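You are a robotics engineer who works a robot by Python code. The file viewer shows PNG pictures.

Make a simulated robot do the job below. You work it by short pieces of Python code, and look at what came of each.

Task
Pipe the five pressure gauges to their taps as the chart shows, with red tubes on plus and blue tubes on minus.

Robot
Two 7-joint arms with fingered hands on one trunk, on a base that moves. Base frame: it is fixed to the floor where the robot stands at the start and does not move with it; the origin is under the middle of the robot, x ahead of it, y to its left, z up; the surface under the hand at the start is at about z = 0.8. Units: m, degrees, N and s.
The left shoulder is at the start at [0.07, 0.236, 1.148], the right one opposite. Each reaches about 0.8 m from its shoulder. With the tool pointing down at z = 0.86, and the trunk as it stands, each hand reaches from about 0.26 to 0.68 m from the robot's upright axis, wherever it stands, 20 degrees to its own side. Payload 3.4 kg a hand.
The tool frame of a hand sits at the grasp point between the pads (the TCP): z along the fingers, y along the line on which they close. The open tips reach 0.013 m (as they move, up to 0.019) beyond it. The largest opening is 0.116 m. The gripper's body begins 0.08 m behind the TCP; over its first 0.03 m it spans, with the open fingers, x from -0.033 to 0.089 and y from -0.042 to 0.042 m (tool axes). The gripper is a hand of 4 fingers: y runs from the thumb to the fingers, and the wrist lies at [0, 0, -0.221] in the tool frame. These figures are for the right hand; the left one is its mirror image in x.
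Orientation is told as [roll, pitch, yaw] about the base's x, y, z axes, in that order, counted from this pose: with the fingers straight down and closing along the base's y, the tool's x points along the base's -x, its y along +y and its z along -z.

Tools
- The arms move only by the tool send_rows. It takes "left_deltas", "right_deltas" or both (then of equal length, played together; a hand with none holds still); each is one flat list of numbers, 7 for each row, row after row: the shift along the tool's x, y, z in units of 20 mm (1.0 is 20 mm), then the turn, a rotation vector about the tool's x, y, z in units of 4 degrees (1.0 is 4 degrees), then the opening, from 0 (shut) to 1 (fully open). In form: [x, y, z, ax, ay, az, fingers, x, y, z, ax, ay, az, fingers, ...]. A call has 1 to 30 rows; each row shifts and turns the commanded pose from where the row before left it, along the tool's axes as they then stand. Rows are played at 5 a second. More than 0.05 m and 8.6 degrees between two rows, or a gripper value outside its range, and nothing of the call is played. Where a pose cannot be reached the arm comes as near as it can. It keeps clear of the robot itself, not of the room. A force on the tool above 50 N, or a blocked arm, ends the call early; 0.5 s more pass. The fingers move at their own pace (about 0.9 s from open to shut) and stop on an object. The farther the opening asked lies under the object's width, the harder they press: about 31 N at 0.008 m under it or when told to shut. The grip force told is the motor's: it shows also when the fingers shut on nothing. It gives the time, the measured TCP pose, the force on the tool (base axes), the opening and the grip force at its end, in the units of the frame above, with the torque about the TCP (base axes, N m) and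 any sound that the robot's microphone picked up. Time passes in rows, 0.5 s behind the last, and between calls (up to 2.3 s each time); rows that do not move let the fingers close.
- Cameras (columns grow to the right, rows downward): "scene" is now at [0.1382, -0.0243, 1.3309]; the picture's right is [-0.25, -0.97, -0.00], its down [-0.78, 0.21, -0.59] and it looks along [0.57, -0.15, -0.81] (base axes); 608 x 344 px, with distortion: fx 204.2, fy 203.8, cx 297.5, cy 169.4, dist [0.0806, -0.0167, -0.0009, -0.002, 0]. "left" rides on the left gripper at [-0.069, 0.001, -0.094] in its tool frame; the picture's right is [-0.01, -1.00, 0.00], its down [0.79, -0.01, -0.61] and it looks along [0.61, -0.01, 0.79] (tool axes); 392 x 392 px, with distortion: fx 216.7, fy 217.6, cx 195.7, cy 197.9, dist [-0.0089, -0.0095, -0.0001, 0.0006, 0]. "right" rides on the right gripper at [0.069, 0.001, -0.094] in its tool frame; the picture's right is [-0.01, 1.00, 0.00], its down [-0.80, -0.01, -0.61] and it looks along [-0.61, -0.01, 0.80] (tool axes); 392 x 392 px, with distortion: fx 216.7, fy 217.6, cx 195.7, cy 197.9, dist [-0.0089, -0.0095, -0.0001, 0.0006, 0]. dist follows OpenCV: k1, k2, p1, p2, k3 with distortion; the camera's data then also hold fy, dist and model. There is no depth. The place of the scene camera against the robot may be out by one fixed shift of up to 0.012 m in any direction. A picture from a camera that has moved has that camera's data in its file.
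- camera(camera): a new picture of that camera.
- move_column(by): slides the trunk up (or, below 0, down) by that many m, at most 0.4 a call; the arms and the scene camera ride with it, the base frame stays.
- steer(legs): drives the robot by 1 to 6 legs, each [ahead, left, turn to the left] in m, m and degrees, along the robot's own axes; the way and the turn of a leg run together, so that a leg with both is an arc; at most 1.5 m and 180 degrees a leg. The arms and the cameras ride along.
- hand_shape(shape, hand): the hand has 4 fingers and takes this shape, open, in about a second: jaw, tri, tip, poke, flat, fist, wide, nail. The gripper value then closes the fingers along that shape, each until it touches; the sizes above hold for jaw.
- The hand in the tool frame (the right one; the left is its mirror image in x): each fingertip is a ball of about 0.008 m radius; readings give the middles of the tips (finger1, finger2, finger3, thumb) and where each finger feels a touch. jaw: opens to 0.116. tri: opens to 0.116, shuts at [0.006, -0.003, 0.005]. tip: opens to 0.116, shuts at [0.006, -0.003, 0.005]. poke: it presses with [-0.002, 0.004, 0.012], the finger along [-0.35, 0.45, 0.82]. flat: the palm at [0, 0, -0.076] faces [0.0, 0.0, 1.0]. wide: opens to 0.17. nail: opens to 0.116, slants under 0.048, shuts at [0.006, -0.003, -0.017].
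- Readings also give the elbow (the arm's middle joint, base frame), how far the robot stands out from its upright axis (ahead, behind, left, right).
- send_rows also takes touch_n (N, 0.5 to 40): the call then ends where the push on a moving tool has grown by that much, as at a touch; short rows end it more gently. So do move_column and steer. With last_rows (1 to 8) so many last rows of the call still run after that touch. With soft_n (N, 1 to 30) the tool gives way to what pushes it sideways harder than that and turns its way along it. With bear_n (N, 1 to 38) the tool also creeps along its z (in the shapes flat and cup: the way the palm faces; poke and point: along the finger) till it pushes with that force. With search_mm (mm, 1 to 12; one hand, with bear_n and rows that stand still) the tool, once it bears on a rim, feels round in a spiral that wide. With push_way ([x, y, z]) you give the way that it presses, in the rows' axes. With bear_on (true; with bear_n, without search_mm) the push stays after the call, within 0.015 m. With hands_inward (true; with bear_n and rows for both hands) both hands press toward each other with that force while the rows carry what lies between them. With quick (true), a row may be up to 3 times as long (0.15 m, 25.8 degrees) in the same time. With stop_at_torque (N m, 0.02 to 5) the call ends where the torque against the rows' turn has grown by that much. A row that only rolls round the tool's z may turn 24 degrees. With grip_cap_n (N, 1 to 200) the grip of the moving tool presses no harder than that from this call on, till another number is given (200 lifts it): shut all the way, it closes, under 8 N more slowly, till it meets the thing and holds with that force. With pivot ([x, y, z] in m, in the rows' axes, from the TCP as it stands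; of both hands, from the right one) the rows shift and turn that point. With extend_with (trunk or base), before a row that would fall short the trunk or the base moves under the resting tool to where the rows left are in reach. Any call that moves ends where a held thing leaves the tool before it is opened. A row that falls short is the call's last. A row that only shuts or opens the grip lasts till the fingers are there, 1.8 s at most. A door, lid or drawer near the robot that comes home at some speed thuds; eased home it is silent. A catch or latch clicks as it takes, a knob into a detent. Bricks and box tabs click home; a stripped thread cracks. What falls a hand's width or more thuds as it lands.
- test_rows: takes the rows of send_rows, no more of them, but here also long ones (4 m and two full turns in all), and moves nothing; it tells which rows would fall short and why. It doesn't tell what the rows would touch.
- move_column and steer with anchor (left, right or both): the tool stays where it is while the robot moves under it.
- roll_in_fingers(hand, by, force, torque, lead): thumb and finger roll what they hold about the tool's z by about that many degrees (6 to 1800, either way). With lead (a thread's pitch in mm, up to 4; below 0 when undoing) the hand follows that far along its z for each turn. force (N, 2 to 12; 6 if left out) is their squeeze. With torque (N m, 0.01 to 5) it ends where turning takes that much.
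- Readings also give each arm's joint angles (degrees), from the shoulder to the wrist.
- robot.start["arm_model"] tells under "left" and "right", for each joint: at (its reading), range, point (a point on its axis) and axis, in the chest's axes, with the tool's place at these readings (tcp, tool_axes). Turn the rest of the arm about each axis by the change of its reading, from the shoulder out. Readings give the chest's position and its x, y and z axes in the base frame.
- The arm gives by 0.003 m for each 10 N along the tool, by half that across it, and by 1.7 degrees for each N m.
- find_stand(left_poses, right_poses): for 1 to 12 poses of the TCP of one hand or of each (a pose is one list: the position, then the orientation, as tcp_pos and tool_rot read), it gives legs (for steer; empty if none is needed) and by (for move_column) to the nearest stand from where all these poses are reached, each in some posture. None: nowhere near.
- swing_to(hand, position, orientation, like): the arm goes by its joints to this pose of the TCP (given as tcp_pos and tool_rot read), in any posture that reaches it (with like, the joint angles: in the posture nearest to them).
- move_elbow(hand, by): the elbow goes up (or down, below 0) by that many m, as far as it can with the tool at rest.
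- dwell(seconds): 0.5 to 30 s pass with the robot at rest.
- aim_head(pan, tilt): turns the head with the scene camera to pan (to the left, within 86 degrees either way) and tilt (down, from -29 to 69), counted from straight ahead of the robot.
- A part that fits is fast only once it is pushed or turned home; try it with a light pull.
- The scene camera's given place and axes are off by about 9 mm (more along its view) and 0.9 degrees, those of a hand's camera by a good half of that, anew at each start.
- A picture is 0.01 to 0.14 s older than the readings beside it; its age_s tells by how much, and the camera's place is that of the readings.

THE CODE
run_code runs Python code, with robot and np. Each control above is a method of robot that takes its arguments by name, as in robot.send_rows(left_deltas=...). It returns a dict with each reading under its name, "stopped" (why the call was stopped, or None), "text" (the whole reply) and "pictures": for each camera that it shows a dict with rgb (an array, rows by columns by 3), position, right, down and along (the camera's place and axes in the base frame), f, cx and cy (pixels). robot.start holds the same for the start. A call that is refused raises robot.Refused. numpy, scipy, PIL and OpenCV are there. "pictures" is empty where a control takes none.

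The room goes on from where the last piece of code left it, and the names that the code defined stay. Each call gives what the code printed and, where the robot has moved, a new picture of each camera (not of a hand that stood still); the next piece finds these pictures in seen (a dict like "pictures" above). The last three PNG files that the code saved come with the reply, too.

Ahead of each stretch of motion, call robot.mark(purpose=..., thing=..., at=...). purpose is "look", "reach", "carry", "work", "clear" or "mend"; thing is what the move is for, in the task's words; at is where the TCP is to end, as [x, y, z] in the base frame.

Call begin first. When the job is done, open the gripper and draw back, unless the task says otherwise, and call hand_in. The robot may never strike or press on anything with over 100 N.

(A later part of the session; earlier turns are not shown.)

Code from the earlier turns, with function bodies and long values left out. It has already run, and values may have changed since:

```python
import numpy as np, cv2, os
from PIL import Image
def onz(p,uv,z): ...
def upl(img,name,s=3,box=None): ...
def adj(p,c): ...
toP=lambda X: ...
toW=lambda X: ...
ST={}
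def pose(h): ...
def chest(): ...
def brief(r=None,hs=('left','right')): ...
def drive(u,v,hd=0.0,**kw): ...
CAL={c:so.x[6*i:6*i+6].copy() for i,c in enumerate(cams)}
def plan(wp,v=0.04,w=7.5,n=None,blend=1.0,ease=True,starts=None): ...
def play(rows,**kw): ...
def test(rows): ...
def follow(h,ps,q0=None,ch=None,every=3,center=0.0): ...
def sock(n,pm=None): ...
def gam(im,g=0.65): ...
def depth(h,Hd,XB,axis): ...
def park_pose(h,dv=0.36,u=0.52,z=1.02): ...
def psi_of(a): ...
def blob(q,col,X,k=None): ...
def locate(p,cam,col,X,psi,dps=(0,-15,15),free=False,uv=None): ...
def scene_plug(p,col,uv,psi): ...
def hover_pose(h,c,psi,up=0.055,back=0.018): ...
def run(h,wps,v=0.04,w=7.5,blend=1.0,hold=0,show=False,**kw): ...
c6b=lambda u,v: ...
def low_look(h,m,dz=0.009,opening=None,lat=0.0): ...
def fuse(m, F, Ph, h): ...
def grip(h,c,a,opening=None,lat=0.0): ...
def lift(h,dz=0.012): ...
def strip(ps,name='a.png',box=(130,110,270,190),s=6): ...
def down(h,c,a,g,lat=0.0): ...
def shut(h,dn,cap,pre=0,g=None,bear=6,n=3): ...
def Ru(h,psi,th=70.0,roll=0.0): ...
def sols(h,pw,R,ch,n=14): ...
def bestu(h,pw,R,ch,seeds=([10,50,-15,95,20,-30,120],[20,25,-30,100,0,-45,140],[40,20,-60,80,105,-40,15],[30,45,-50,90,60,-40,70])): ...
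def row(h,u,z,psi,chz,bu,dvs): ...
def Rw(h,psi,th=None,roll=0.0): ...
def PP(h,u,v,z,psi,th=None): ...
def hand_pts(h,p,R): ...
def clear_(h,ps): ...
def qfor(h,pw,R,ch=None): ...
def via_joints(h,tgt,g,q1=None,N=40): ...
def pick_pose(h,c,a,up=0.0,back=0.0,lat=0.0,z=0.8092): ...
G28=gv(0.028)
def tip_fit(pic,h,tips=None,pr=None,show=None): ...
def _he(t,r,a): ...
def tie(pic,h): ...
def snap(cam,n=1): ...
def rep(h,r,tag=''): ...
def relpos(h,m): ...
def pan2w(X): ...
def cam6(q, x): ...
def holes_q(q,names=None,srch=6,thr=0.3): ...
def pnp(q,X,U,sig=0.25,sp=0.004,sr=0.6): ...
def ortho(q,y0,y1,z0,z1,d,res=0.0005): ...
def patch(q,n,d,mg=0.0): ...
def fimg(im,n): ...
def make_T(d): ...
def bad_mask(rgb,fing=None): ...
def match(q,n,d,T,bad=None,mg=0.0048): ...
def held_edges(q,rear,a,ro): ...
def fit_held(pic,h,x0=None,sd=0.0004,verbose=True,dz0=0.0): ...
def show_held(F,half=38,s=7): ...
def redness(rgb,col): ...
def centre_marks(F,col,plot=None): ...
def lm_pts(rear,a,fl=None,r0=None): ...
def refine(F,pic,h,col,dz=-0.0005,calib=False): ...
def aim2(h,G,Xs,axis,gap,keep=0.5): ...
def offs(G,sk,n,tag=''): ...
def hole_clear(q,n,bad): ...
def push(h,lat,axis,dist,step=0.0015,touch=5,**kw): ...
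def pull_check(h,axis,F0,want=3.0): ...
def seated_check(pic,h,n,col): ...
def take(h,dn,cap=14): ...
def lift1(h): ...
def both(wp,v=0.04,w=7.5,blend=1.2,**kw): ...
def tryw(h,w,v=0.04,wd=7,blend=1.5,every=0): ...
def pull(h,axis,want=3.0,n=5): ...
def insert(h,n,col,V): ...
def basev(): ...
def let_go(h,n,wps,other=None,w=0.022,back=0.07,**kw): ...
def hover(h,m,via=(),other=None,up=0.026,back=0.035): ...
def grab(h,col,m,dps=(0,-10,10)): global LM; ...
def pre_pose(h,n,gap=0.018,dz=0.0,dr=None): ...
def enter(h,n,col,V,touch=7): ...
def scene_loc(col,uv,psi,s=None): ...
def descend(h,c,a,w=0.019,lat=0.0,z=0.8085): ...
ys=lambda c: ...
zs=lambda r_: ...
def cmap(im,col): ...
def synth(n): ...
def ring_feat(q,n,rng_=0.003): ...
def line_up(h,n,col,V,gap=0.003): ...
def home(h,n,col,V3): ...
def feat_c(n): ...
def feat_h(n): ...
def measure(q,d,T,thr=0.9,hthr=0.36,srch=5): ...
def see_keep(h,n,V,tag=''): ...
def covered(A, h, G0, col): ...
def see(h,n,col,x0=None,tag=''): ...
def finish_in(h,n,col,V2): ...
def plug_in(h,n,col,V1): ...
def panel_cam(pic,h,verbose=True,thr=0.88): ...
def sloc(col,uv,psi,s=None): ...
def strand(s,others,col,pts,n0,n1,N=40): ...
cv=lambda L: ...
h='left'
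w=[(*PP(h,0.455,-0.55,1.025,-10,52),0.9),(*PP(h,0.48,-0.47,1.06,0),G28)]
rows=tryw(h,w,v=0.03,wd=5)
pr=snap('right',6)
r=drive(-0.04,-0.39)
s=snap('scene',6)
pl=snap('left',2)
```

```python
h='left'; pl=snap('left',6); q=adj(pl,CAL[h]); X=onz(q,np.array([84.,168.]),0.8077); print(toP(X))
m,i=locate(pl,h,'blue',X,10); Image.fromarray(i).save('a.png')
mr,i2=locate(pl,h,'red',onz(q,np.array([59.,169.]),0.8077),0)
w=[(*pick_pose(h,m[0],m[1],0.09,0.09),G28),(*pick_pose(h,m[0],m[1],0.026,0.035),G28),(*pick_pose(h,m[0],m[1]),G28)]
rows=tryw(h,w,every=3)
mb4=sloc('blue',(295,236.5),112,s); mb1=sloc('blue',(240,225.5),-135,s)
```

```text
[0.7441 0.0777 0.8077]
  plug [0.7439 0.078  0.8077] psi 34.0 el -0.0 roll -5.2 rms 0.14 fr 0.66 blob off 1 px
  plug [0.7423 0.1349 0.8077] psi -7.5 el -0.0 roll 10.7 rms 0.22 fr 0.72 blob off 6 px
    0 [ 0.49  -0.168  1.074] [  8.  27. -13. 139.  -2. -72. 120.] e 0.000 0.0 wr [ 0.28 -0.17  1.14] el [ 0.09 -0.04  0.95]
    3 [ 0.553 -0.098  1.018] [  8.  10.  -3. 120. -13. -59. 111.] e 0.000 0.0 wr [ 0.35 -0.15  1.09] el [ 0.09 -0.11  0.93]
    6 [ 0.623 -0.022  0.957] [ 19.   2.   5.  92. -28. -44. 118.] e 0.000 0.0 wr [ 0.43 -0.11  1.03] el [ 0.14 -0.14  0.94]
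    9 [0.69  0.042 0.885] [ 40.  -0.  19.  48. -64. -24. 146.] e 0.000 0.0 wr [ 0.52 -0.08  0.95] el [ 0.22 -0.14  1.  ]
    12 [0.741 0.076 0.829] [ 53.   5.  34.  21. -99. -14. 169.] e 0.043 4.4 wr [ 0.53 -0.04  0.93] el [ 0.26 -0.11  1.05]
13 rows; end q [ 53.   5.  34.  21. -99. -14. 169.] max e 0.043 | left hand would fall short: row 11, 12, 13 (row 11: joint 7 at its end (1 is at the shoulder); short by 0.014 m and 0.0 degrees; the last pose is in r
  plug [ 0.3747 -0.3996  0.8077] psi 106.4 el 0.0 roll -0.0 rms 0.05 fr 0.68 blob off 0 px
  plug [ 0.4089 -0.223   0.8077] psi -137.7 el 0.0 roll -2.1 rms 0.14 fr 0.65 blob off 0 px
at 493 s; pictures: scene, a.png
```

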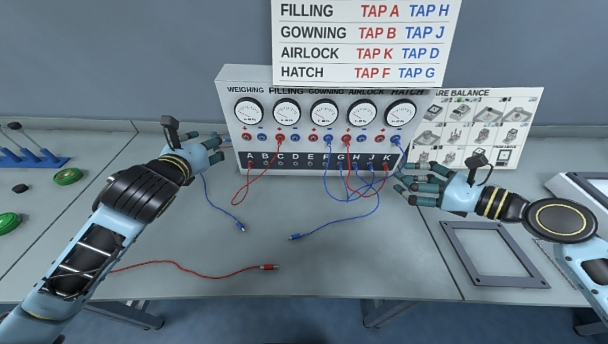

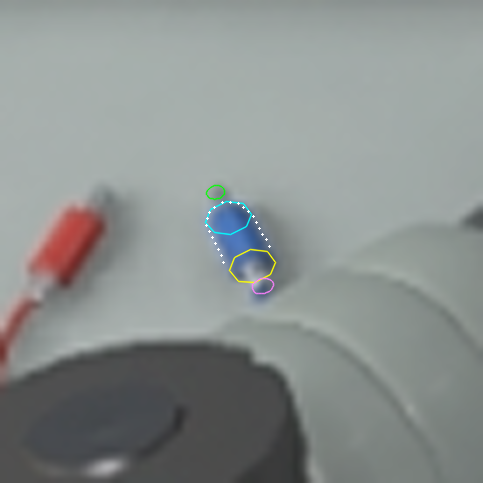

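```python
c0,Rc=chest()
for du,dv,dz in [(0.05,0,0),(0.07,0,0),(0.07,-0.03,0),(0.05,0,-0.04),(0.0,0,-0.1),(0.09,0,0),(0.05,0.05,-0.03)]:
    ch=(c0+toW([du,dv,dz]),Rc); d=toW([du,dv,dz]); p,R=pose(h)
    rows,ps=plan({h:w},starts={h:(p+d,R,G28)},blend=1.5); o=follow(h,ps[h],ch=ch,every=0,center=0.05)
    print(du,dv,dz,o[-1][0].round(0),'e %.3f'%max(x[1] for x in o))
print(ST.get('stands_out') or [k for k in ST if 'out' in k])
```

```text
0.05 0 0 [ 44.   4.  26.  31. -90. -15. 169.] e 0.010
0.07 0 0 [ 40.   3.  27.  37. -90. -15. 169.] e 0.001
0.07 -0.03 0 [ 42.   6.  28.  33. -90. -12. 169.] e 0.003
0.05 0 -0.04 [ 44.   2.  27.  38. -76. -17. 153.] e 0.000
0.0 0 -0.1 [ 65.  10.  13.   9. -88. -21. 169.] e 0.006
0.09 0 0 [ 38.  -5.  42.  48. -81.  -9. 144.] e 0.000
0.05 0.05 -0.03 [ 40.   2.  12.  41. -73. -25. 163.] e 0.000
['stands out', "left joints allow a turn about the tool's z of", "right joints allow a turn about the tool's z of"]
at 493 s; pictures: none, as the robot has not moved
```

```python
for du,dv,dz in [(0.09,0.03,0),(0.09,0.06,0),(0.07,0.08,0),(0.05,0.12,0),(0.1,0.1,0),(0.08,0,-0.04),(0.08,0.03,-0.04)]:
    ch=(c0+toW([du,dv,dz]),Rc); d=toW([du,dv,dz]); p,R=pose(h)
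    rows,ps=plan({h:w},starts={h:(p+d,R,G28)},blend=1.5); o=follow(h,ps[h],ch=ch,every=0,center=0.05)
    print(du,dv,dz,o[-1][0].round(0),'e %.3f'%max(x[1] for x in o))
print(ST['stands out']); print([j['range'] for j in robot.start['arm_model']['left']['joints']] if 'joints' in robot.start['arm_model']['left'] else robot.start['arm_model']['left'].keys())
```

```text
0.09 0.03 0 [ 32.  -3.  24.  52. -75. -18. 154.] e 0.000
0.09 0.06 0 [ 29.  -1.  14.  54. -72. -25. 159.] e 0.000
0.07 0.08 0 [ 35.  -2.  12.  44. -81. -26. 169.] e 0.000
0.05 0.12 0 [ 39.  -8.  19.  40. -90. -27. 169.] e 0.009
0.1 0.1 0 [ 25.  -1.   4.  59. -68. -32. 162.] e 0.000
0.08 0 -0.04 [ 36.  -4.  32.  55. -55. -17. 126.] e 0.000
0.08 0.03 -0.04 [ 33.  -3.  23.  58. -59. -22. 137.] e 0.000
[0.548, 0.263, 0.465, 0.535]
dict_keys(['at', 'range', 'point', 'axis', 'slides', 'tcp', 'tool_axes', 'ax', 'pt', 'rg', 'q0', 'R'])
at 493 s; pictures: none, as the robot has not moved
```

```python
robot.mark(purpose='reach',thing='blue tube for tap D',at=[float(x) for x in pick_pose(h,m[0],m[1])[0]])
r=drive(0.05,-0.35); print(r['stopped'],toP(chest()[0]))
pl=snap('left',4); m,i=locate(pl,h,'blue',m[0],34)
r=hover(h,m,via=[pick_pose(h,m[0],m[1],0.09,0.08)]); brief(r,[h])
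H=snap(h,3); m,i1=locate(H,h,'blue',m[0],psi_of(m[1]),dps=(0,-10,10)); Image.fromarray(i1).save('a.png')
```

```text
None [ 0.0522 -0.3484  1.193 ]
  plug [0.6847 0.0291 0.8077] psi 46.3 el -0.0 roll -136.2 rms 0.08 fr 0.74 blob off 30 px
t 497.1 stopped: None {"left joints allow a turn about the tool's z of": [360.0, -10.0]}
  left P [0.6576 0.0017 0.8562] rotP [  0.1 -72.1  46.2] F [-0.7 -0.2  0.4] w 0.0282 gf 0.0 q [ 16.  12. -20.  81. -53. -66. 169.]
  chest [ 0.0514 -0.3503  1.1917] hdg 0.37
  plug [0.7444 0.0771 0.8077] psi 32.9 el -0.0 roll -3.1 rms 0.11 fr 0.81 blob off 61 px
at 497 s; pictures: scene, right, left, a.png
```

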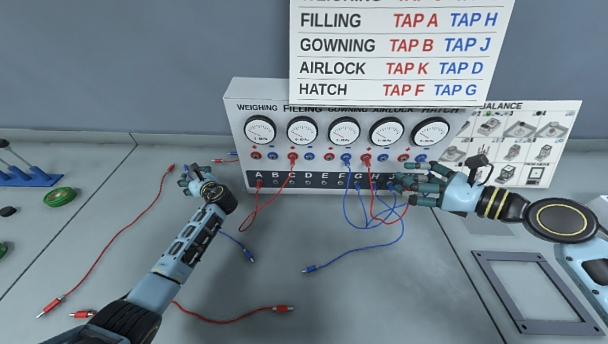

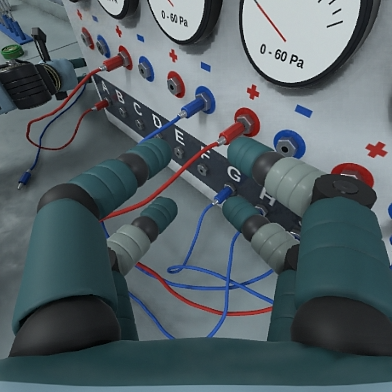

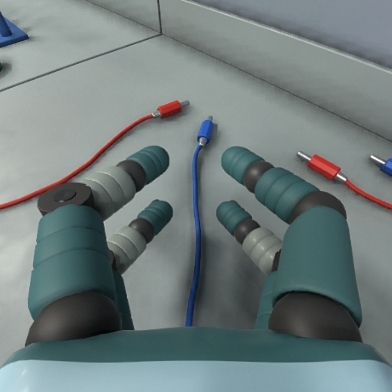

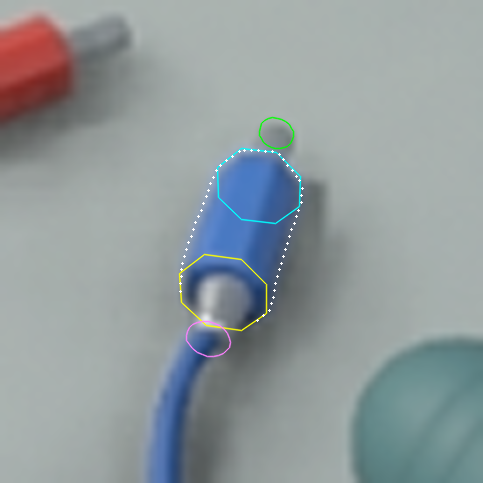

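```python
w=[(*pick_pose(h,m[0],m[1],0.026,0.035),G28),(*pick_pose(h,m[0],m[1]),G28)]
rows=tryw(h,w,every=1,v=0.025); print(test(rows)['text'])
print(robot.start['arm_model']['left']['range'])
```

```text
0 [0.665 0.01  0.856] [ 15.   6. -12.  80. -58. -58. 164.] e 0.000 0.0 wr [ 0.51 -0.14  0.92] el [ 0.21 -0.09  0.94]
    1 [0.683 0.027 0.855] [ 15.   4.  -5.  78. -57. -48. 158.] e 0.000 0.0 wr [ 0.52 -0.11  0.92] el [ 0.22 -0.09  0.94]
    2 [0.7   0.044 0.854] [ 17.   2.   3.  75. -55. -38. 151.] e 0.000 0.0 wr [ 0.53 -0.08  0.92] el [ 0.23 -0.1   0.94]
    3 [0.717 0.059 0.848] [ 21.   0.  10.  69. -54. -29. 145.] e 0.000 0.0 wr [ 0.54 -0.06  0.92] el [ 0.24 -0.11  0.95]
    4 [0.734 0.07  0.835] [ 27.  -2.  17.  59. -63. -23. 148.] e 0.000 0.0 wr [ 0.56 -0.04  0.9 ] el [ 0.27 -0.11  0.96]
    5 [0.741 0.075 0.829] [ 30.  -2.  20.  54. -70. -20. 152.] e 0.000 0.0 wr [ 0.56 -0.04  0.9 ] el [ 0.28 -0.11  0.97]
6 rows; end q [ 30.  -2.  20.  54. -70. -20. 152.] max e 0.000 | every row is in reach
every row is in reach
left fingertips at the last pose, as now bent (base frame): [[0.742, 0.032, 0.845], [0.733, 0.027, 0.808], [0.753, -0.012, 0.808], [0.764, -0.006, 0.844]]
[[-66.0, 170.0], [-23.0, 147.0], [-147.0, 147.0], [2.0, 144.0], [-164.0, 164.0], [-115.0, 115.0], [-172.0, 172.0]]
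at 497 s; pictures: scene
```

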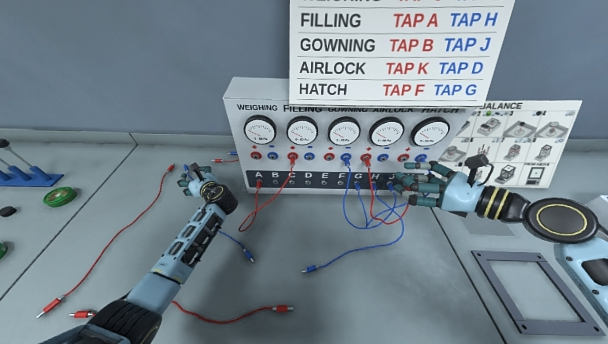

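```python
r=both({h:[(*pick_pose(h,m[0],m[1],0.022,0.028),G28)]},v=0.03); brief(r,[h])
G,m1,dn=grab(h,'blue',m,dps=(0,)); brief(None,[h])
```

```text
t 498.6 stopped: None {"left joints allow a turn about the tool's z of": [360.0, -40.0]}
  left P [0.7177 0.0604 0.8514] rotP [ -0.1 -72.2  33.1] F [0.  1.  0.3] w 0.0282 gf 0.1 q [ 20.  14.  -8.  70. -47. -38. 158.]
  chest [ 0.0528 -0.3503  1.1922] hdg 0.37
  plug [0.7439 0.0778 0.8078] psi 32.8 el -0.1 roll -0.5 rms 0.33 fr 0.81 blob off 3 px
  down: pinch [0.7397 0.0743 0.8066] F [-0.3  0.5 -0.4] None None 4 rows
  plug [0.7431 0.0773 0.8076] psi 33.4 el -0.0 roll -0.3 rms 0.15 fr 0.78 blob off 2 px
  pinch from rear: along 0.0081 lat -0.0006 up -0.0010  yaw off 0.5
  shut pinch [0.7404 0.0753 0.8076] F [-0.1  2.7  4.8] gf 14.1 w 0.0032 tips [[-0.0194, 0.0052, 0.0037], [0.0194, 0.0128, 0.0054], [0.0189, -0.0102, 0.0036], [-0.0186, -0.0049, 0.0032]] touch [None, [0.02, 0.0101, 0.0083], [0.0185, -0.0052, 0.0037], None] None None
  lift pinch [0.7392 0.0736 0.819 ] F [ 0.  -0.2  0.5] gf 22.4 w 0.0037 tips [[-0.0194, 0.0052, 0.0037], [0.0192, 0.0114, 0.0043], [0.0189, -0.0102, 0.0036], [-0.0186, -0.0049, 0.0032]] touch [None, [0.0188, 0.0079, 0.0058], [0.0185, -0.005, 0.0032], None] None None
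  held: dr 0.0079 lat 0.0012 dz -0.0000 yaw -0.4 el -0.1 roll -1.4 tipT [0.0093 0.001  0.0342] res [-0.17, -0.11, -0.02, -0.01, -0.31, 0.41, 0.2, 0.15]
  refined: dr 0.0073 el -0.2 tipT [0.0095 0.001  0.035 ] res [ 0.   -0.07  0.02]
  left P [0.7406 0.0745 0.8385] rotP [ -0.2 -71.7  32.9] F [ 0.  -0.2  0.5] w 0.0037 gf 22.4 q [ 26.  10.  -2.  58. -53. -31. 158.]
  chest [ 0.0527 -0.3494  1.1921] hdg 0.37
at 503 s; pictures: scene, left, a.png, b.png
```

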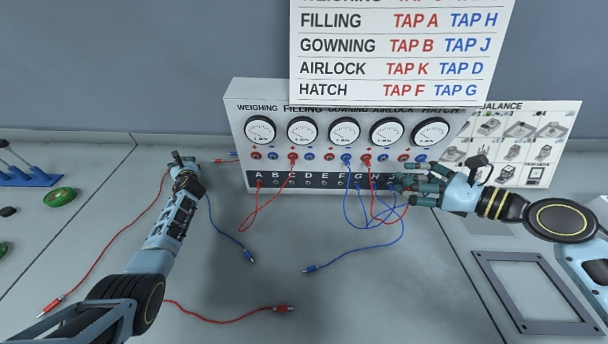

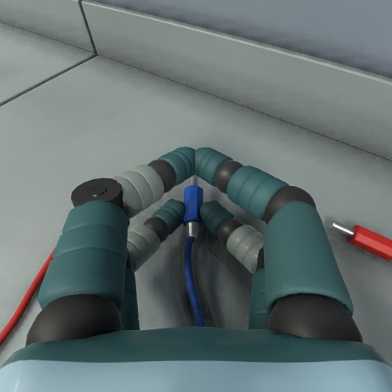

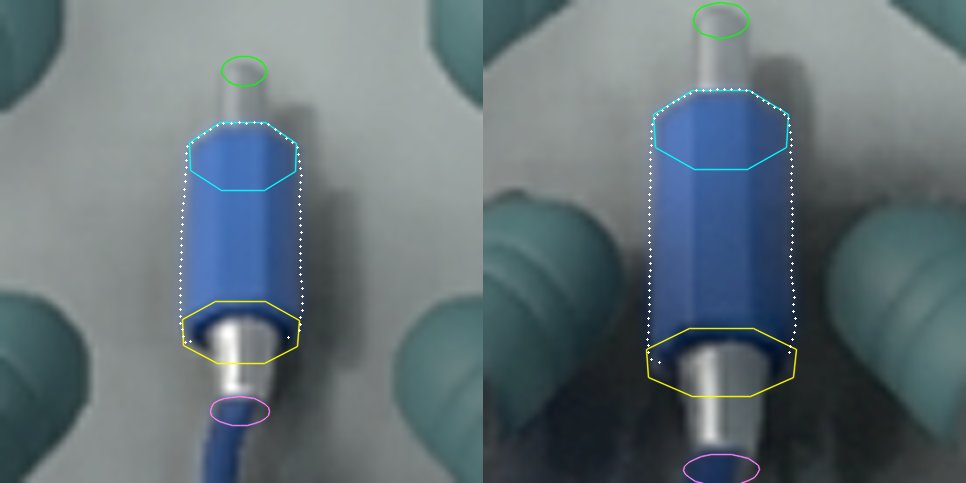

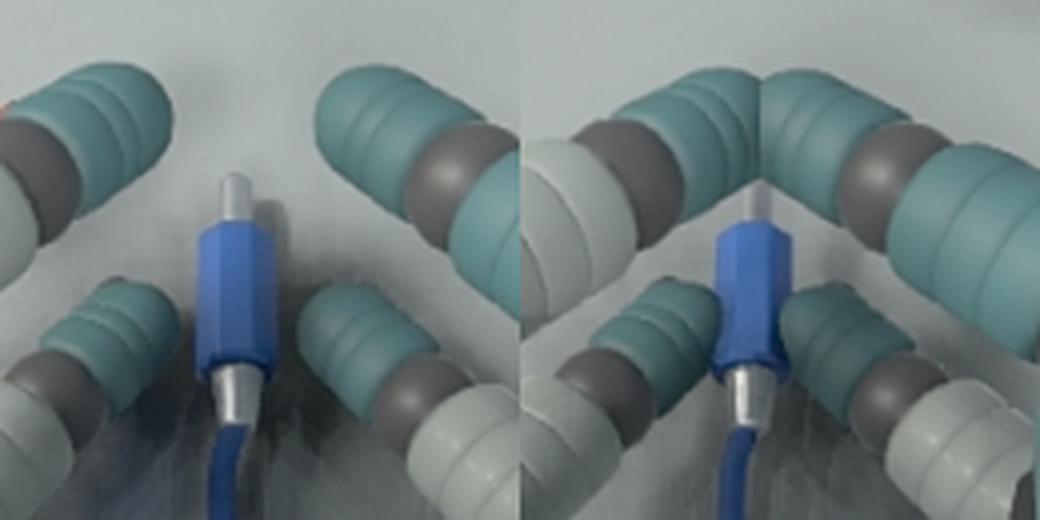

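```python
n='D'; col='blue'
robot.mark(purpose='carry',thing='blue tube to tap D',at=[float(x) for x in pre_pose(h,n,0.018,-0.002,G['dr'])[0]])
w=[(*PP(h,0.70,0.07,0.88,28),0),(*PP(h,0.57,0.07,1.04,-10),0)]
rows=tryw(h,w); 
if 'every row' in test(rows)['text']:
    r=play(rows); print(r['stopped'])
    r=drive(-0.04,-0.40); brief(r)
    w=[(*PP(h,0.42,-0.08,1.22,-45),0),(*PP(h,0.40,-0.155,1.268,-50),0)]
    rows=tryw(h,w,every=2)
```

```text
10 rows; end q [ -9.  34.  33. 121.  62. -55.  73.] max e 0.000 | every row is in reach
None
t 508.4 stopped: None {'left_touch': [None, [0.0192, 0.008, 0.0044], [0.019, -0.0051, 0.0039], None]}
  left P [0.4752 0.0204 1.0591] rotP [  0.2 -72.2 -10. ] F [-0.4 -0.6  0.1] w 0.0035 gf 22.2 q [-49.  66.  46. 122.  66. -22.  98.]
  right P [ 0.4143 -0.6668  1.041 ] rotP [  -0.    71.8 -134.9] F [ 0.7  0.5 -0.5] w 0.0264 gf 0.1 q [-31.  52.  32. 127. 106. -45.  44.]
  chest [-0.0419 -0.3999  1.1933] hdg 0.48
    0 [0.472 0.014 1.07 ] [-31.  56.  38. 122.  72. -34.  84.] e 0.000 0.0 wr [0.27 0.06 1.14] el [-0.03  0.08  1.06]
    2 [ 0.455 -0.017  1.125] [-14.  50.  39. 123.  84. -55.  72.] e 0.000 0.0 wr [0.26 0.06 1.19] el [0.   0.06 1.03]
    4 [ 0.437 -0.052  1.188] [ -2.  55.  38. 120.  97. -68.  70.] e 0.000 0.0 wr [0.26 0.07 1.26] el [0.04 0.07 1.05]
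    6 [ 0.418 -0.094  1.244] [ 11.  63.  31. 117. 109. -71.  70.] e 0.000 0.0 wr [0.27 0.06 1.31] el [0.07 0.09 1.09]
    8 [ 0.404 -0.146  1.281] [ 23.  69.  20. 120. 112. -67.  78.] e 0.000 0.0 wr [0.27 0.01 1.35] el [0.08 0.1  1.12]
    9 [ 0.401 -0.156  1.287] [ 27.  70.  17. 121. 113. -67.  79.] e 0.000 0.0 wr [0.27 0.01 1.36] el [0.08 0.1  1.13]
10 rows; end q [ 27.  70.  17. 121. 113. -67.  79.] max e 0.000 | every row is in reach
at 509 s; pictures: scene, right, left
```

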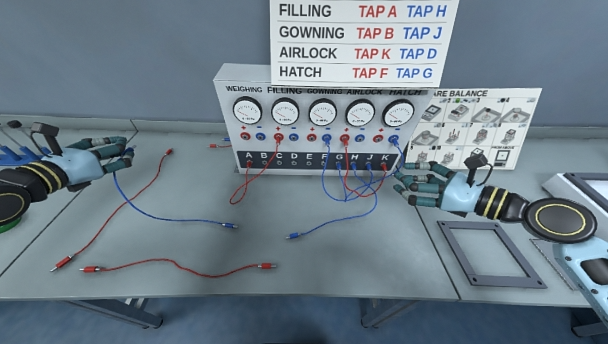

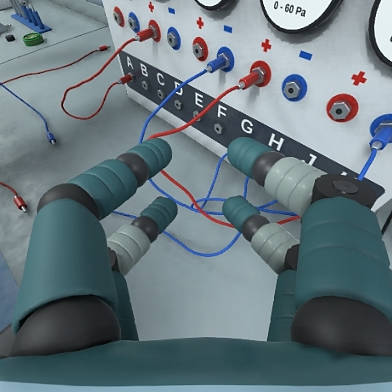

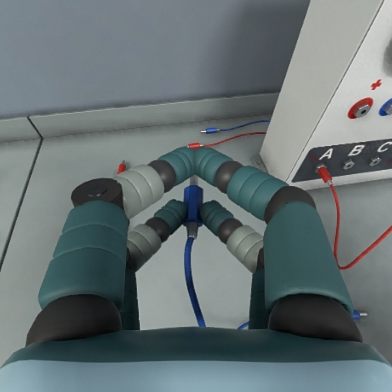

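```python
vD=toP(sock('D'))[1]
w=[(*PP(h,0.42,-0.06,1.22,-45),0),(*PP(h,0.40,-0.13,1.275,-50),0),(*PP(h,0.40,-0.17,1.265,-50),0),(*PP(h,0.40,-0.31,1.13,-50),0),(*PP(h,0.43,vD,1.0,-42),0),(*PP(h,0.53,vD,0.905,-6),0),(*pre_pose(h,n,0.018,-0.002,G['dr']),0)]
rows=tryw(h,w,every=4,v=0.035)
r=play(rows); brief(r,[h])
s=snap('scene',3); upl(gam(s['rgb']),'a.png',5,box=(130,100,430,310))
V1=see(h,n,col); Image.fromarray(show_held(V1['F'])).save('b.png')
```

```text
0 [0.472 0.016 1.07 ] [-31.  56.  38. 122.  72. -34.  84.] e 0.000 0.0 wr [0.27 0.06 1.14] el [-0.03  0.08  1.06]
    4 [ 0.438 -0.035  1.182] [ -2.  54.  39. 118.  97. -68.  67.] e 0.000 0.0 wr [0.26 0.08 1.25] el [0.04 0.07 1.05]
    8 [ 0.406 -0.116  1.279] [ 20.  68.  25. 116. 113. -71.  74.] e 0.000 0.0 wr [0.27 0.04 1.35] el [0.08 0.1  1.12]
    12 [ 0.401 -0.224  1.233] [ 23.  68.   9. 133.  99. -56.  88.] e 0.000 0.0 wr [ 0.27 -0.06  1.3 ] el [0.09 0.09 1.11]
    16 [ 0.405 -0.319  1.136] [ 27.  58. -21. 141.  64. -48. 104.] e 0.003 0.4 wr [ 0.27 -0.16  1.21] el [0.12 0.06 1.07]
    20 [ 0.432 -0.392  1.028] [ 11.  27. -32. 133.  24. -52.  99.] e 0.000 0.0 wr [ 0.28 -0.25  1.1 ] el [ 0.1  -0.05  0.95]
    24 [ 0.502 -0.4    0.952] [  2.  -1. -34. 112. -22. -46. 112.] e 0.000 0.0 wr [ 0.3  -0.34  1.02] el [ 0.06 -0.18  0.92]
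    28 [ 0.574 -0.399  0.893] [ 14. -10. -34.  82. -52. -44. 144.] e 0.000 0.0 wr [ 0.36 -0.4   0.96] el [ 0.11 -0.23  0.94]
29 rows; end q [ 14. -10. -34.  82. -52. -44. 144.] max e 0.003 | every row is in reach
t 516.1 stopped: None {'left_touch': [None, [0.0193, 0.0084, 0.0044], [0.0191, -0.0046, 0.004], None], "left joints allow a turn about the tool's z of": [360.0, -10.0]}
  left P [ 0.5745 -0.4019  0.8925] rotP [  0.1 -72.    0. ] F [ 0.2 -0.5  0.1] w 0.0034 gf 22.2 q [ 19.  -4. -41.  82. -48. -49. 150.]
  chest [-0.0429 -0.4032  1.1932] hdg 0.48
  refined: dr 0.0071 el 6.3 tipT [0.0063 0.0011 0.0339] res [-0.05  0.16  0.  ]
  panel fit [-0.4 -0.2  1.7] [ 0.06  0.04 -0.05] tB tC tD tE tF hB hC hE hF | off: {}
   tip from mouth: depth -18.2 left -1.8 up 2.6 mm; yaw -0.8 el 6.3
at 516 s; pictures: scene, left, a.png, b.png
```

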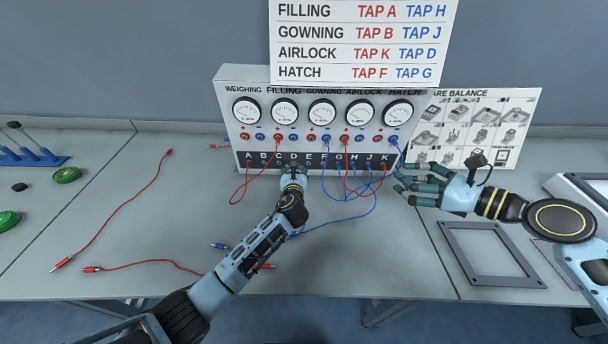

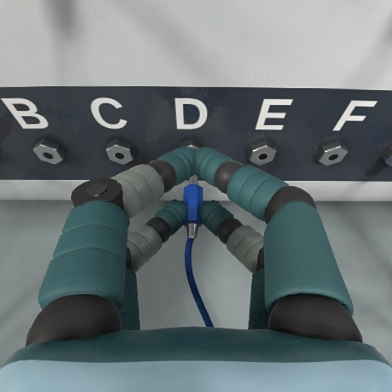

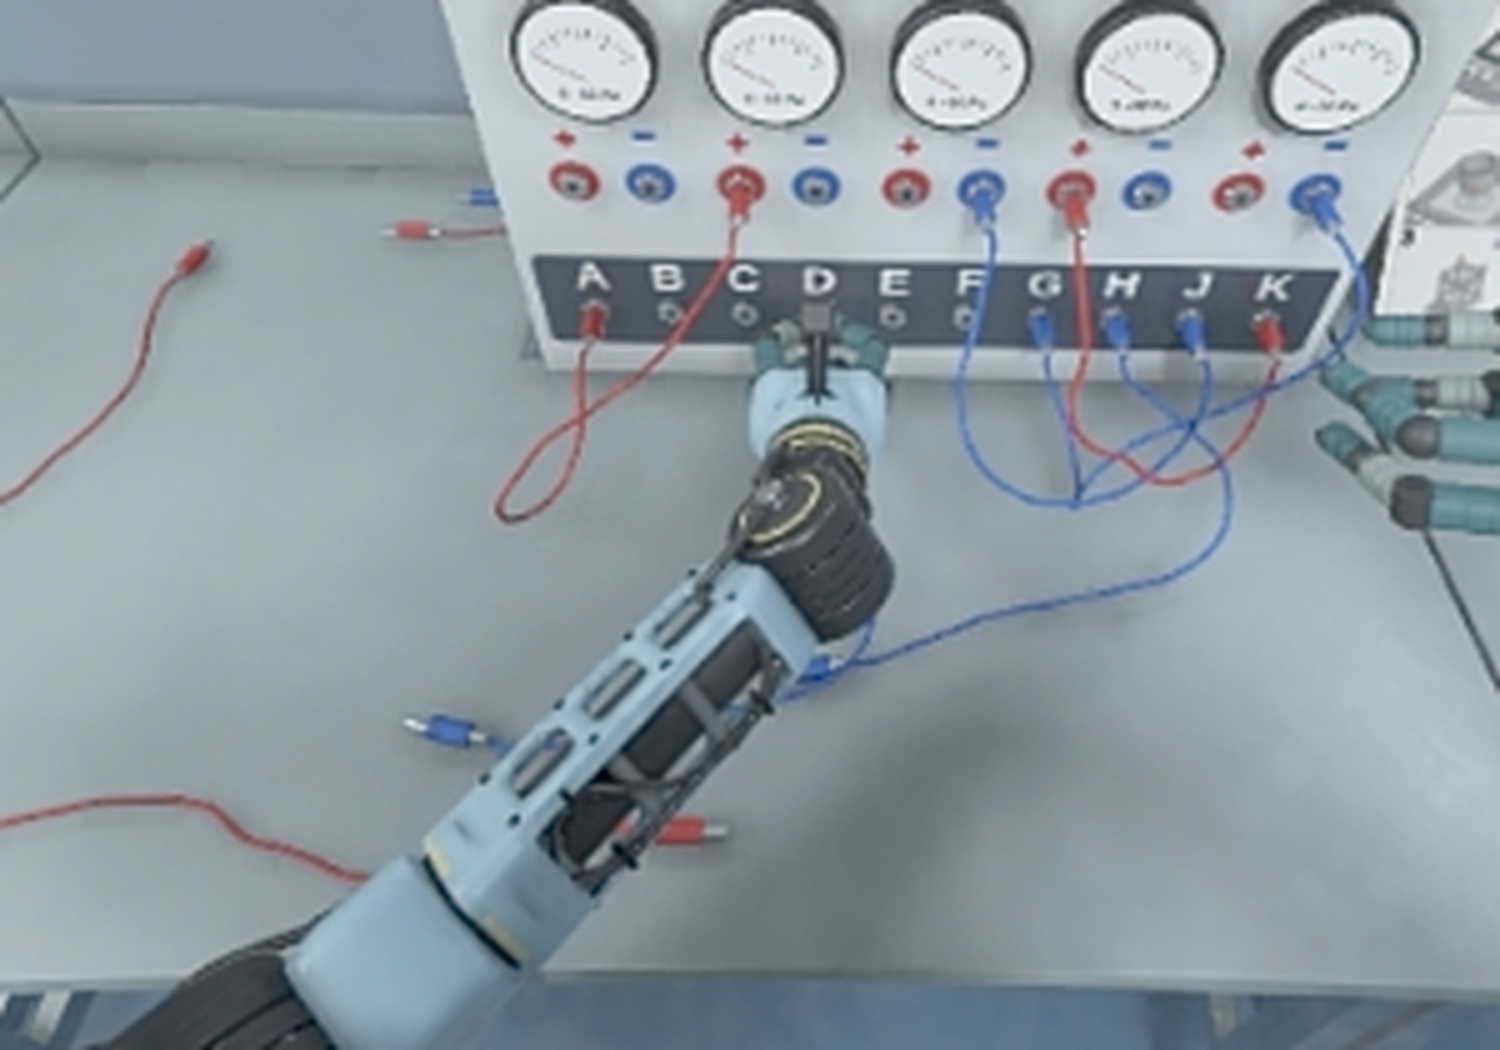

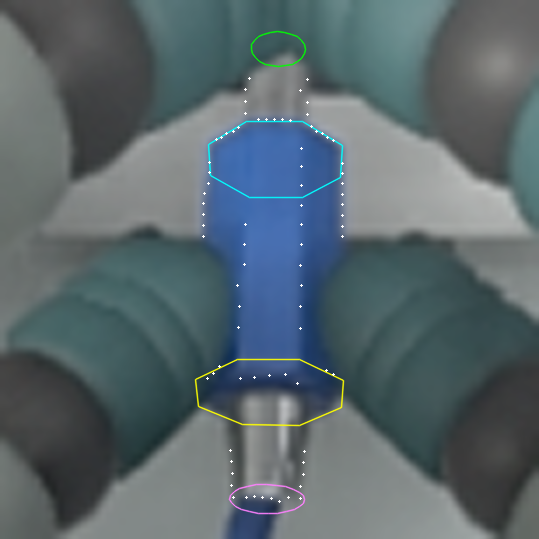

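```python
robot.mark(purpose='work',thing='blue tube plug into tap D',at=[float(x) for x in pre_pose(h,n,-0.012,0,G['dr'])[0]])
ok,Vs=plug_in(h,n,col,V1)
```

```text
refined: dr 0.0072 el 2.9 tipT [0.0063 0.001  0.0339] res [-0.02 -0.02  0.03]
  panel fit [ 0.2 -1.1  0.7] [ 0.1   0.13 -0.02] tB tC tD tE tF hB hC hE hF | off: {'hE': [-0.4, 0.2]}
  lined tip from mouth: depth -3.2 left 1.0 up 0.3 mm; yaw -0.1 el 2.9
  push: moved [ 8.  -0.3 -0.7] F [-5.8 -0.   0.4] gf 22.2 None None
  refined: dr 0.0077 el 4.2 tipT [0.0058 0.0008 0.0331] res [-0.03  0.15 -0.01]
  panel fit [-0.3 -1.4  0.3] [ 0.1   0.09 -0.02] tB tC tD tE tF hB hC hF | off: {'hC': [1.5, 1.4]}
  entered tip from mouth: depth 3.8 left 0.0 up -0.1 mm; yaw -0.8 el 4.2
  push: moved [12.1 -0.6  0.8] F [-19.1  -0.    0.3] gf 21.8 None snap
  refined: dr 0.0080 el 7.2 tipT [0.0042 0.001  0.0319] res [-0.07  0.21  0.02]
  panel fit [-1.3 -1.2  2.4] [0.14 0.05 0.01] tC tE tF hB hF | off: {}
  pushed tip from mouth: depth 14.3 left -0.1 up 4.6 mm; yaw 0.0 el 7.2
  pull: moved [-3.5  0.1  2. ] F [ 6.5 -1.2  0.3] None None
  refined: dr 0.0069 el 4.1 tipT [0.0057 0.0005 0.0339] res [-0.03 -0.04  0.06]
  panel fit [-0.1 -0.6 -0.5] [ 0.05  0.13 -0.07] tC tE tF hB hF | off: {}
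  pulled tip from mouth: depth 13.3 left -0.1 up 1.9 mm; yaw -0.1 el 4.1
  SEATED
at 525 s; pictures: scene, left, a.png
```

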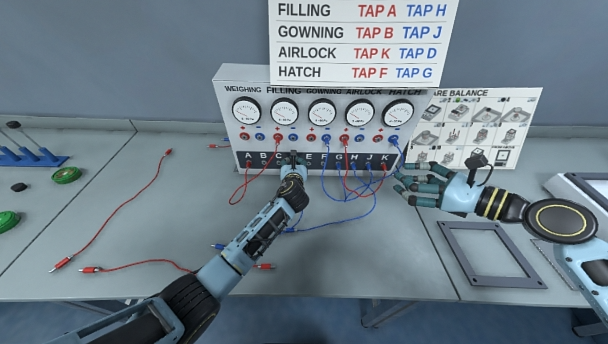

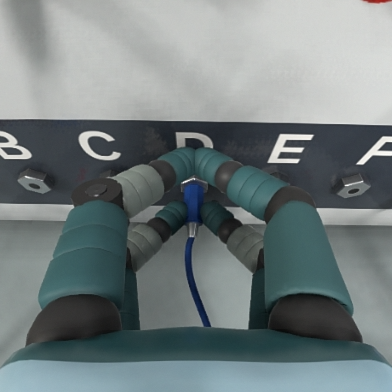

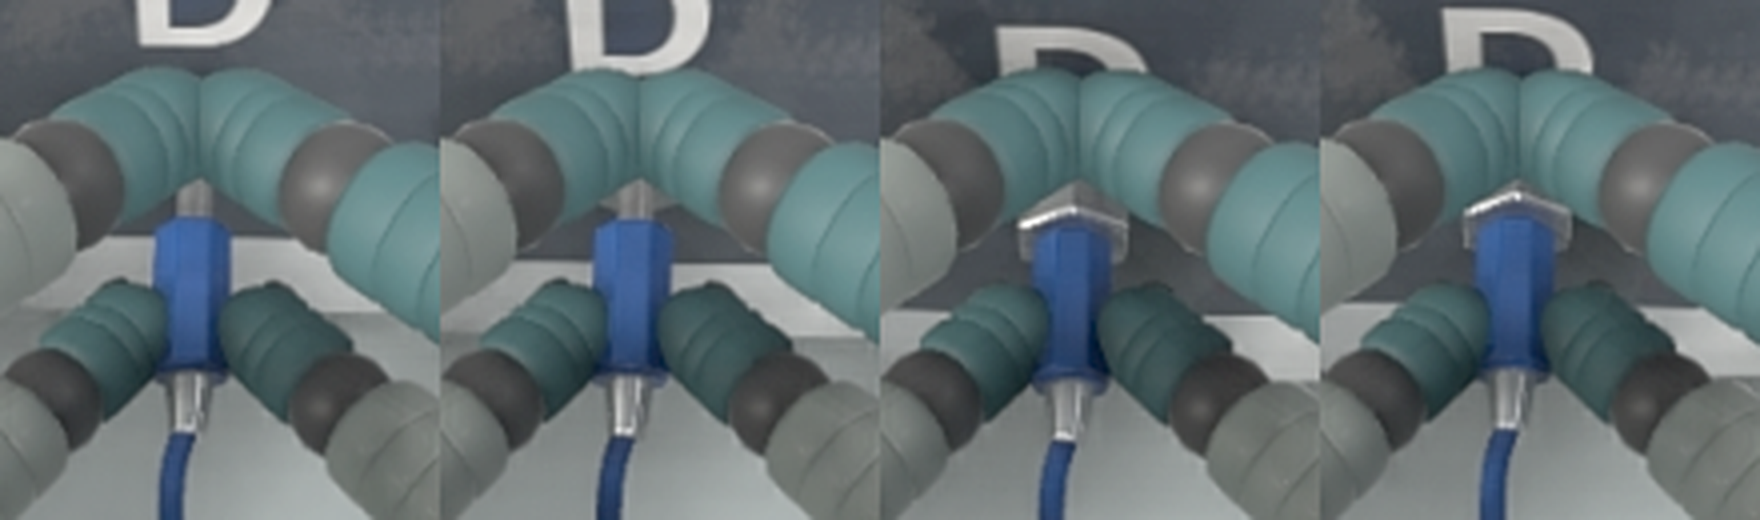

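```python
r=let_go('left','D',[(*PP('left',0.475,vD-0.005,0.96,-10),G28),(*PP('left',0.44,-0.35,1.07,-35),G28),(*PP('left',0.42,-0.08,1.05,-45),G28)],back=0.085)
brief(r)
s=snap('scene',6); upl(gam(s['rgb']),'a.png',6,box=(180,110,430,290))
```

```text
t 530.8 stopped: None {"left joints allow a turn about the tool's z of": [220.0, -150.0]}
  left P [ 0.4195 -0.0796  1.068 ] rotP [ -1.4 -71.7 -43.4] F [-0.6 -0.9 -0.8] w 0.0275 gf 0.0 q [-18.  47.  35. 119. 106. -62.  45.]
  right P [ 0.415  -0.6679  1.0417] rotP [   0.    71.7 -134.9] F [ 0.4  0.9 -0.2] w 0.0264 gf 0.0 q [-31.  52.  32. 127. 106. -45.  44.]
  chest [-0.0439 -0.3999  1.1933] hdg 0.48
at 531 s; pictures: scene, left, a.png
```

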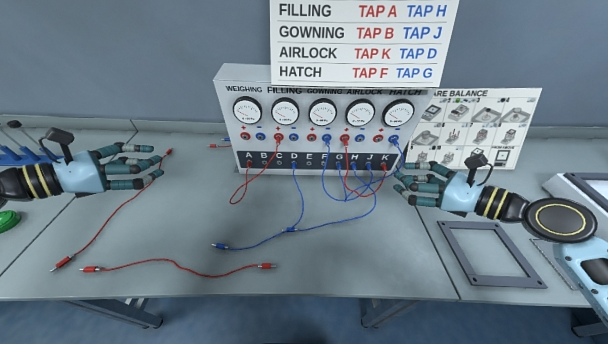

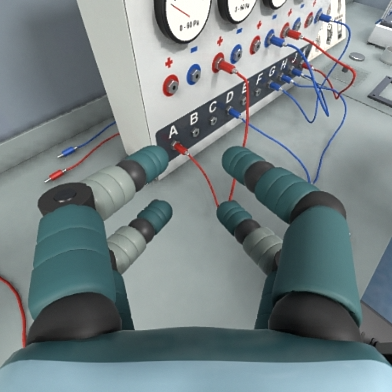

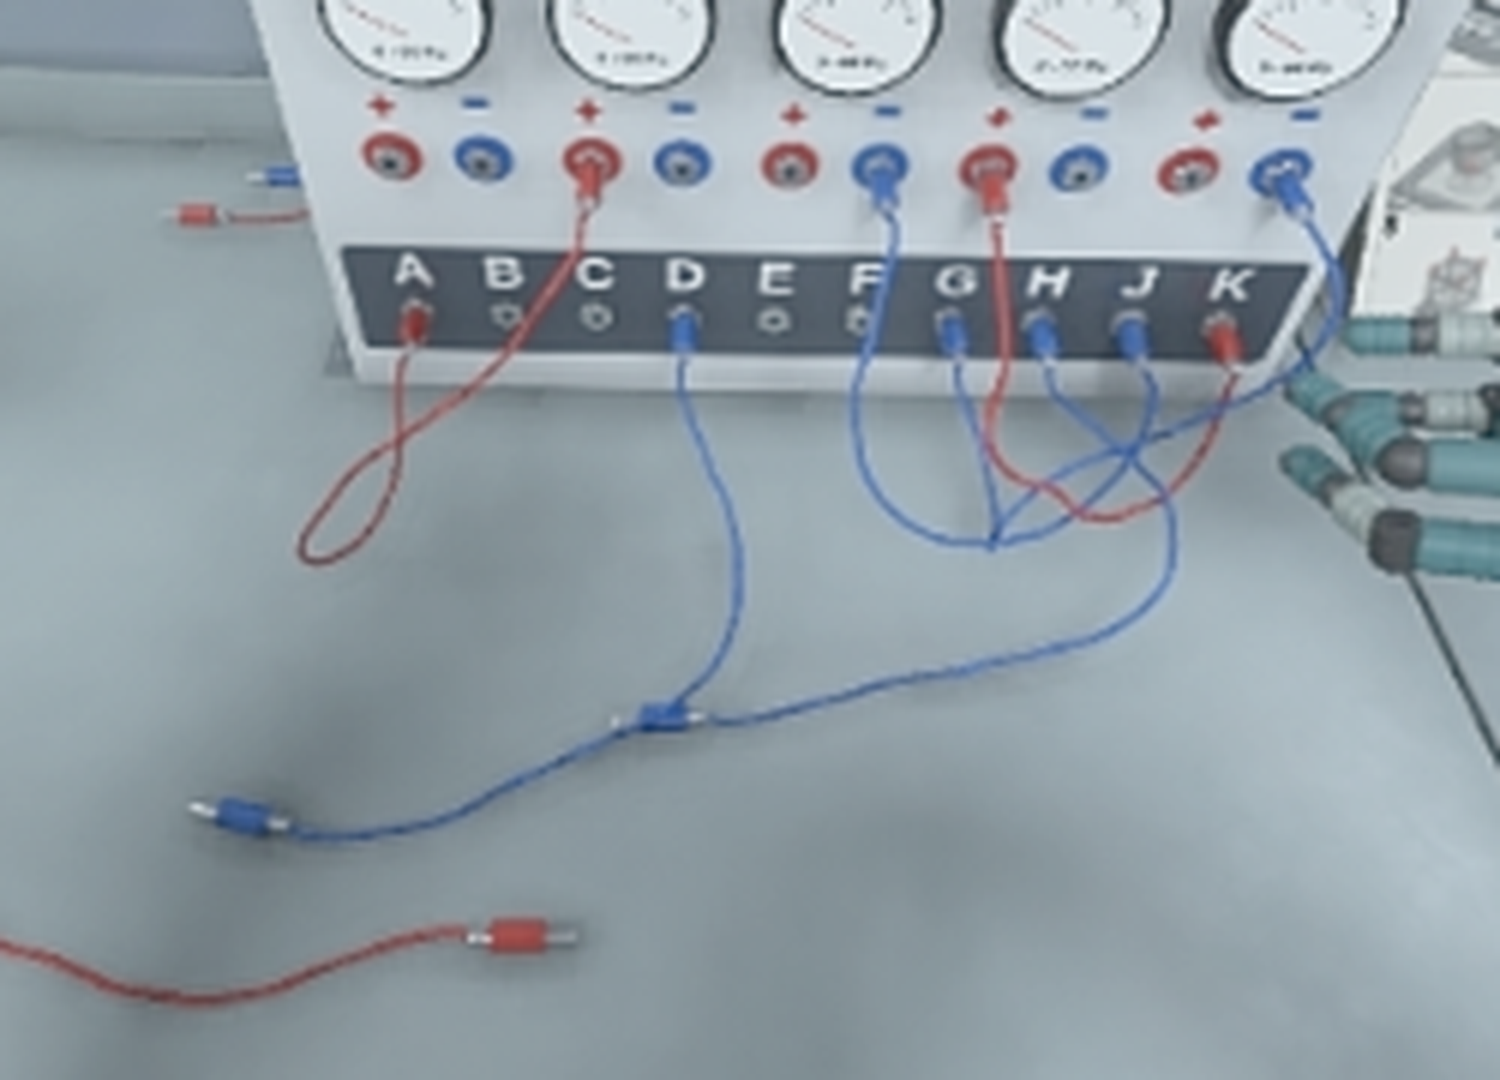

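```python
h='right'; col='blue'; n='A-'
m=sloc('blue',(220,246),80,s); mb4=sloc('blue',(290.5,229.5),90,s)
w=[(*PP(h,0.37,-0.52,1.0,66),G28),(*pick_pose(h,m[0],m[1],0.08,0.08),G28),(*pick_pose(h,m[0],m[1],0.026,0.035),G28),(*pick_pose(h,m[0],m[1]),G28)]
rows=tryw(h,w,every=3)
```

```text
plug [ 0.3396 -0.1892  0.8077] psi 77.2 el -0.0 roll 0.3 rms 0.07 fr 0.71 blob off 0 px
  plug [ 0.3951 -0.3906  0.8077] psi 100.8 el -0.0 roll -1.3 rms 0.34 fr 0.61 blob off 0 px
    0 [ 0.411 -0.655  1.04 ] [-23.  46.  28. 127. 100. -53.  46.] e 0.000 0.0 wr [ 0.27 -0.81  1.11] el [-0.02 -0.84  1.02]
    3 [ 0.382 -0.556  1.025] [-14.  39.  13. 131.  94. -59.  45.] e 0.000 0.0 wr [ 0.28 -0.74  1.09] el [ 0.   -0.81  0.99]
    6 [ 0.356 -0.451  0.989] [ -6.  40. -12. 132.  83. -49.  47.] e 0.000 0.0 wr [ 0.28 -0.65  1.06] el [ 0.03 -0.81  0.98]
    9 [ 0.335 -0.349  0.942] [  5.  33. -38. 124.  68. -40.  52.] e 0.000 0.0 wr [ 0.28 -0.55  1.01] el [ 0.07 -0.77  0.96]
    12 [ 0.325 -0.256  0.882] [ 13.  21. -54. 107.  62. -32.  49.] e 0.000 0.0 wr [ 0.28 -0.46  0.95] el [ 0.1  -0.71  0.94]
    15 [ 0.337 -0.199  0.829] [ 19.  10. -62.  87.  70. -23.  38.] e 0.000 0.0 wr [ 0.29 -0.4   0.9 ] el [ 0.13 -0.66  0.94]
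16 rows; end q [ 19.  10. -62.  87.  70. -23.  38.] max e 0.000 | every row is in reach
at 531 s; pictures: scene
```

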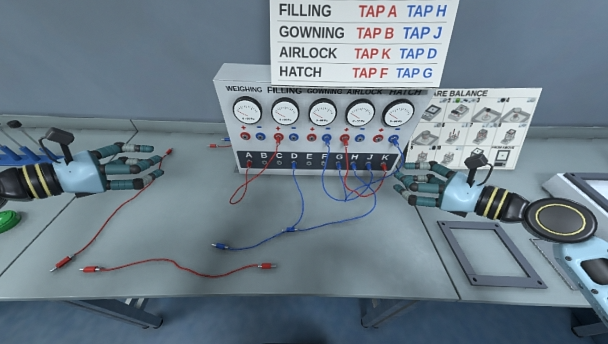

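```python
robot.mark(purpose='reach',thing='free plug of the blue tube from tap D',at=[float(x) for x in pick_pose(h,m[0],m[1])[0]])
r=hover(h,m,via=[PP(h,0.37,-0.52,1.0,66),pick_pose(h,m[0],m[1],0.08,0.08)]); brief(r,[h])
G,m1,dn=grab(h,col,m); brief(None,[h])
```

```text
t 534.3 stopped: None {"right joints allow a turn about the tool's z of": [120.0, -360.0]}
  right P [ 0.3266 -0.2299  0.8544] rotP [  -0.4   72.1 -103.2] F [ 0.5 -0.3 -0.1] w 0.0264 gf 0.0 q [ 12.  15. -55.  99.  63. -30.  43.]
  chest [-0.043  -0.3992  1.192 ] hdg 0.48
  plug [ 0.3356 -0.1922  0.8077] psi 79.8 el -0.0 roll 4.6 rms 0.07 fr 0.78 blob off 6 px
  down: pinch [ 0.3355 -0.1988  0.8092] F [0.6 0.2 1.1] None None 4 rows
  plug [ 0.3357 -0.1942  0.8075] psi 79.1 el -0.0 roll 2.7 rms 0.10 fr 0.78 blob off 1 px
  pinch from rear: along 0.0080 lat -0.0007 up 0.0017  yaw off 0.6
  shut pinch [ 0.3371 -0.1986  0.8078] F [-0.6 -0.3  3.1] gf 13.8 w 0.0016 tips [[0.0181, 0.0062, 0.0035], [-0.0194, 0.0112, 0.0047], [-0.0194, -0.0122, 0.0051], [0.0191, -0.0032, 0.0024]] touch [None, [-0.0189, 0.0069, 0.0059], [-0.0194, -0.0073, 0.0054], None] None None
  lift pinch [ 0.3352 -0.1983  0.8188] F [-0.1  0.3  0.1] gf 21.4 w 0.0016 tips [[0.0181, 0.0062, 0.0035], [-0.0194, 0.0112, 0.0047], [-0.0194, -0.0122, 0.0051], [0.0191, -0.0032, 0.0024]] touch [None, [-0.0191, 0.0057, 0.0055], [-0.0191, -0.0072, 0.0053], None] None None
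  held: dr 0.0080 lat 0.0008 dz -0.0000 yaw 0.0 el -2.3 roll -1.1 tipT [-0.0106 -0.0008  0.0346] res [0.01, 0.01, 0.22, -0.0, -0.46, -0.16, -0.05, None]
  refined: dr 0.0080 el 0.3 tipT [-0.0097 -0.0008  0.0343] res [-0.    0.06 -0.02]
  right P [ 0.3354 -0.1968  0.8383] rotP [   0.1   72.1 -100.2] F [-0.1  0.3  0.1] w 0.0016 gf 21.4 q [ 17.   9. -57.  88.  70. -29.  35.]
  chest [-0.0428 -0.3991  1.192 ] hdg 0.48
at 539 s; pictures: scene, right, a.png, b.png
```

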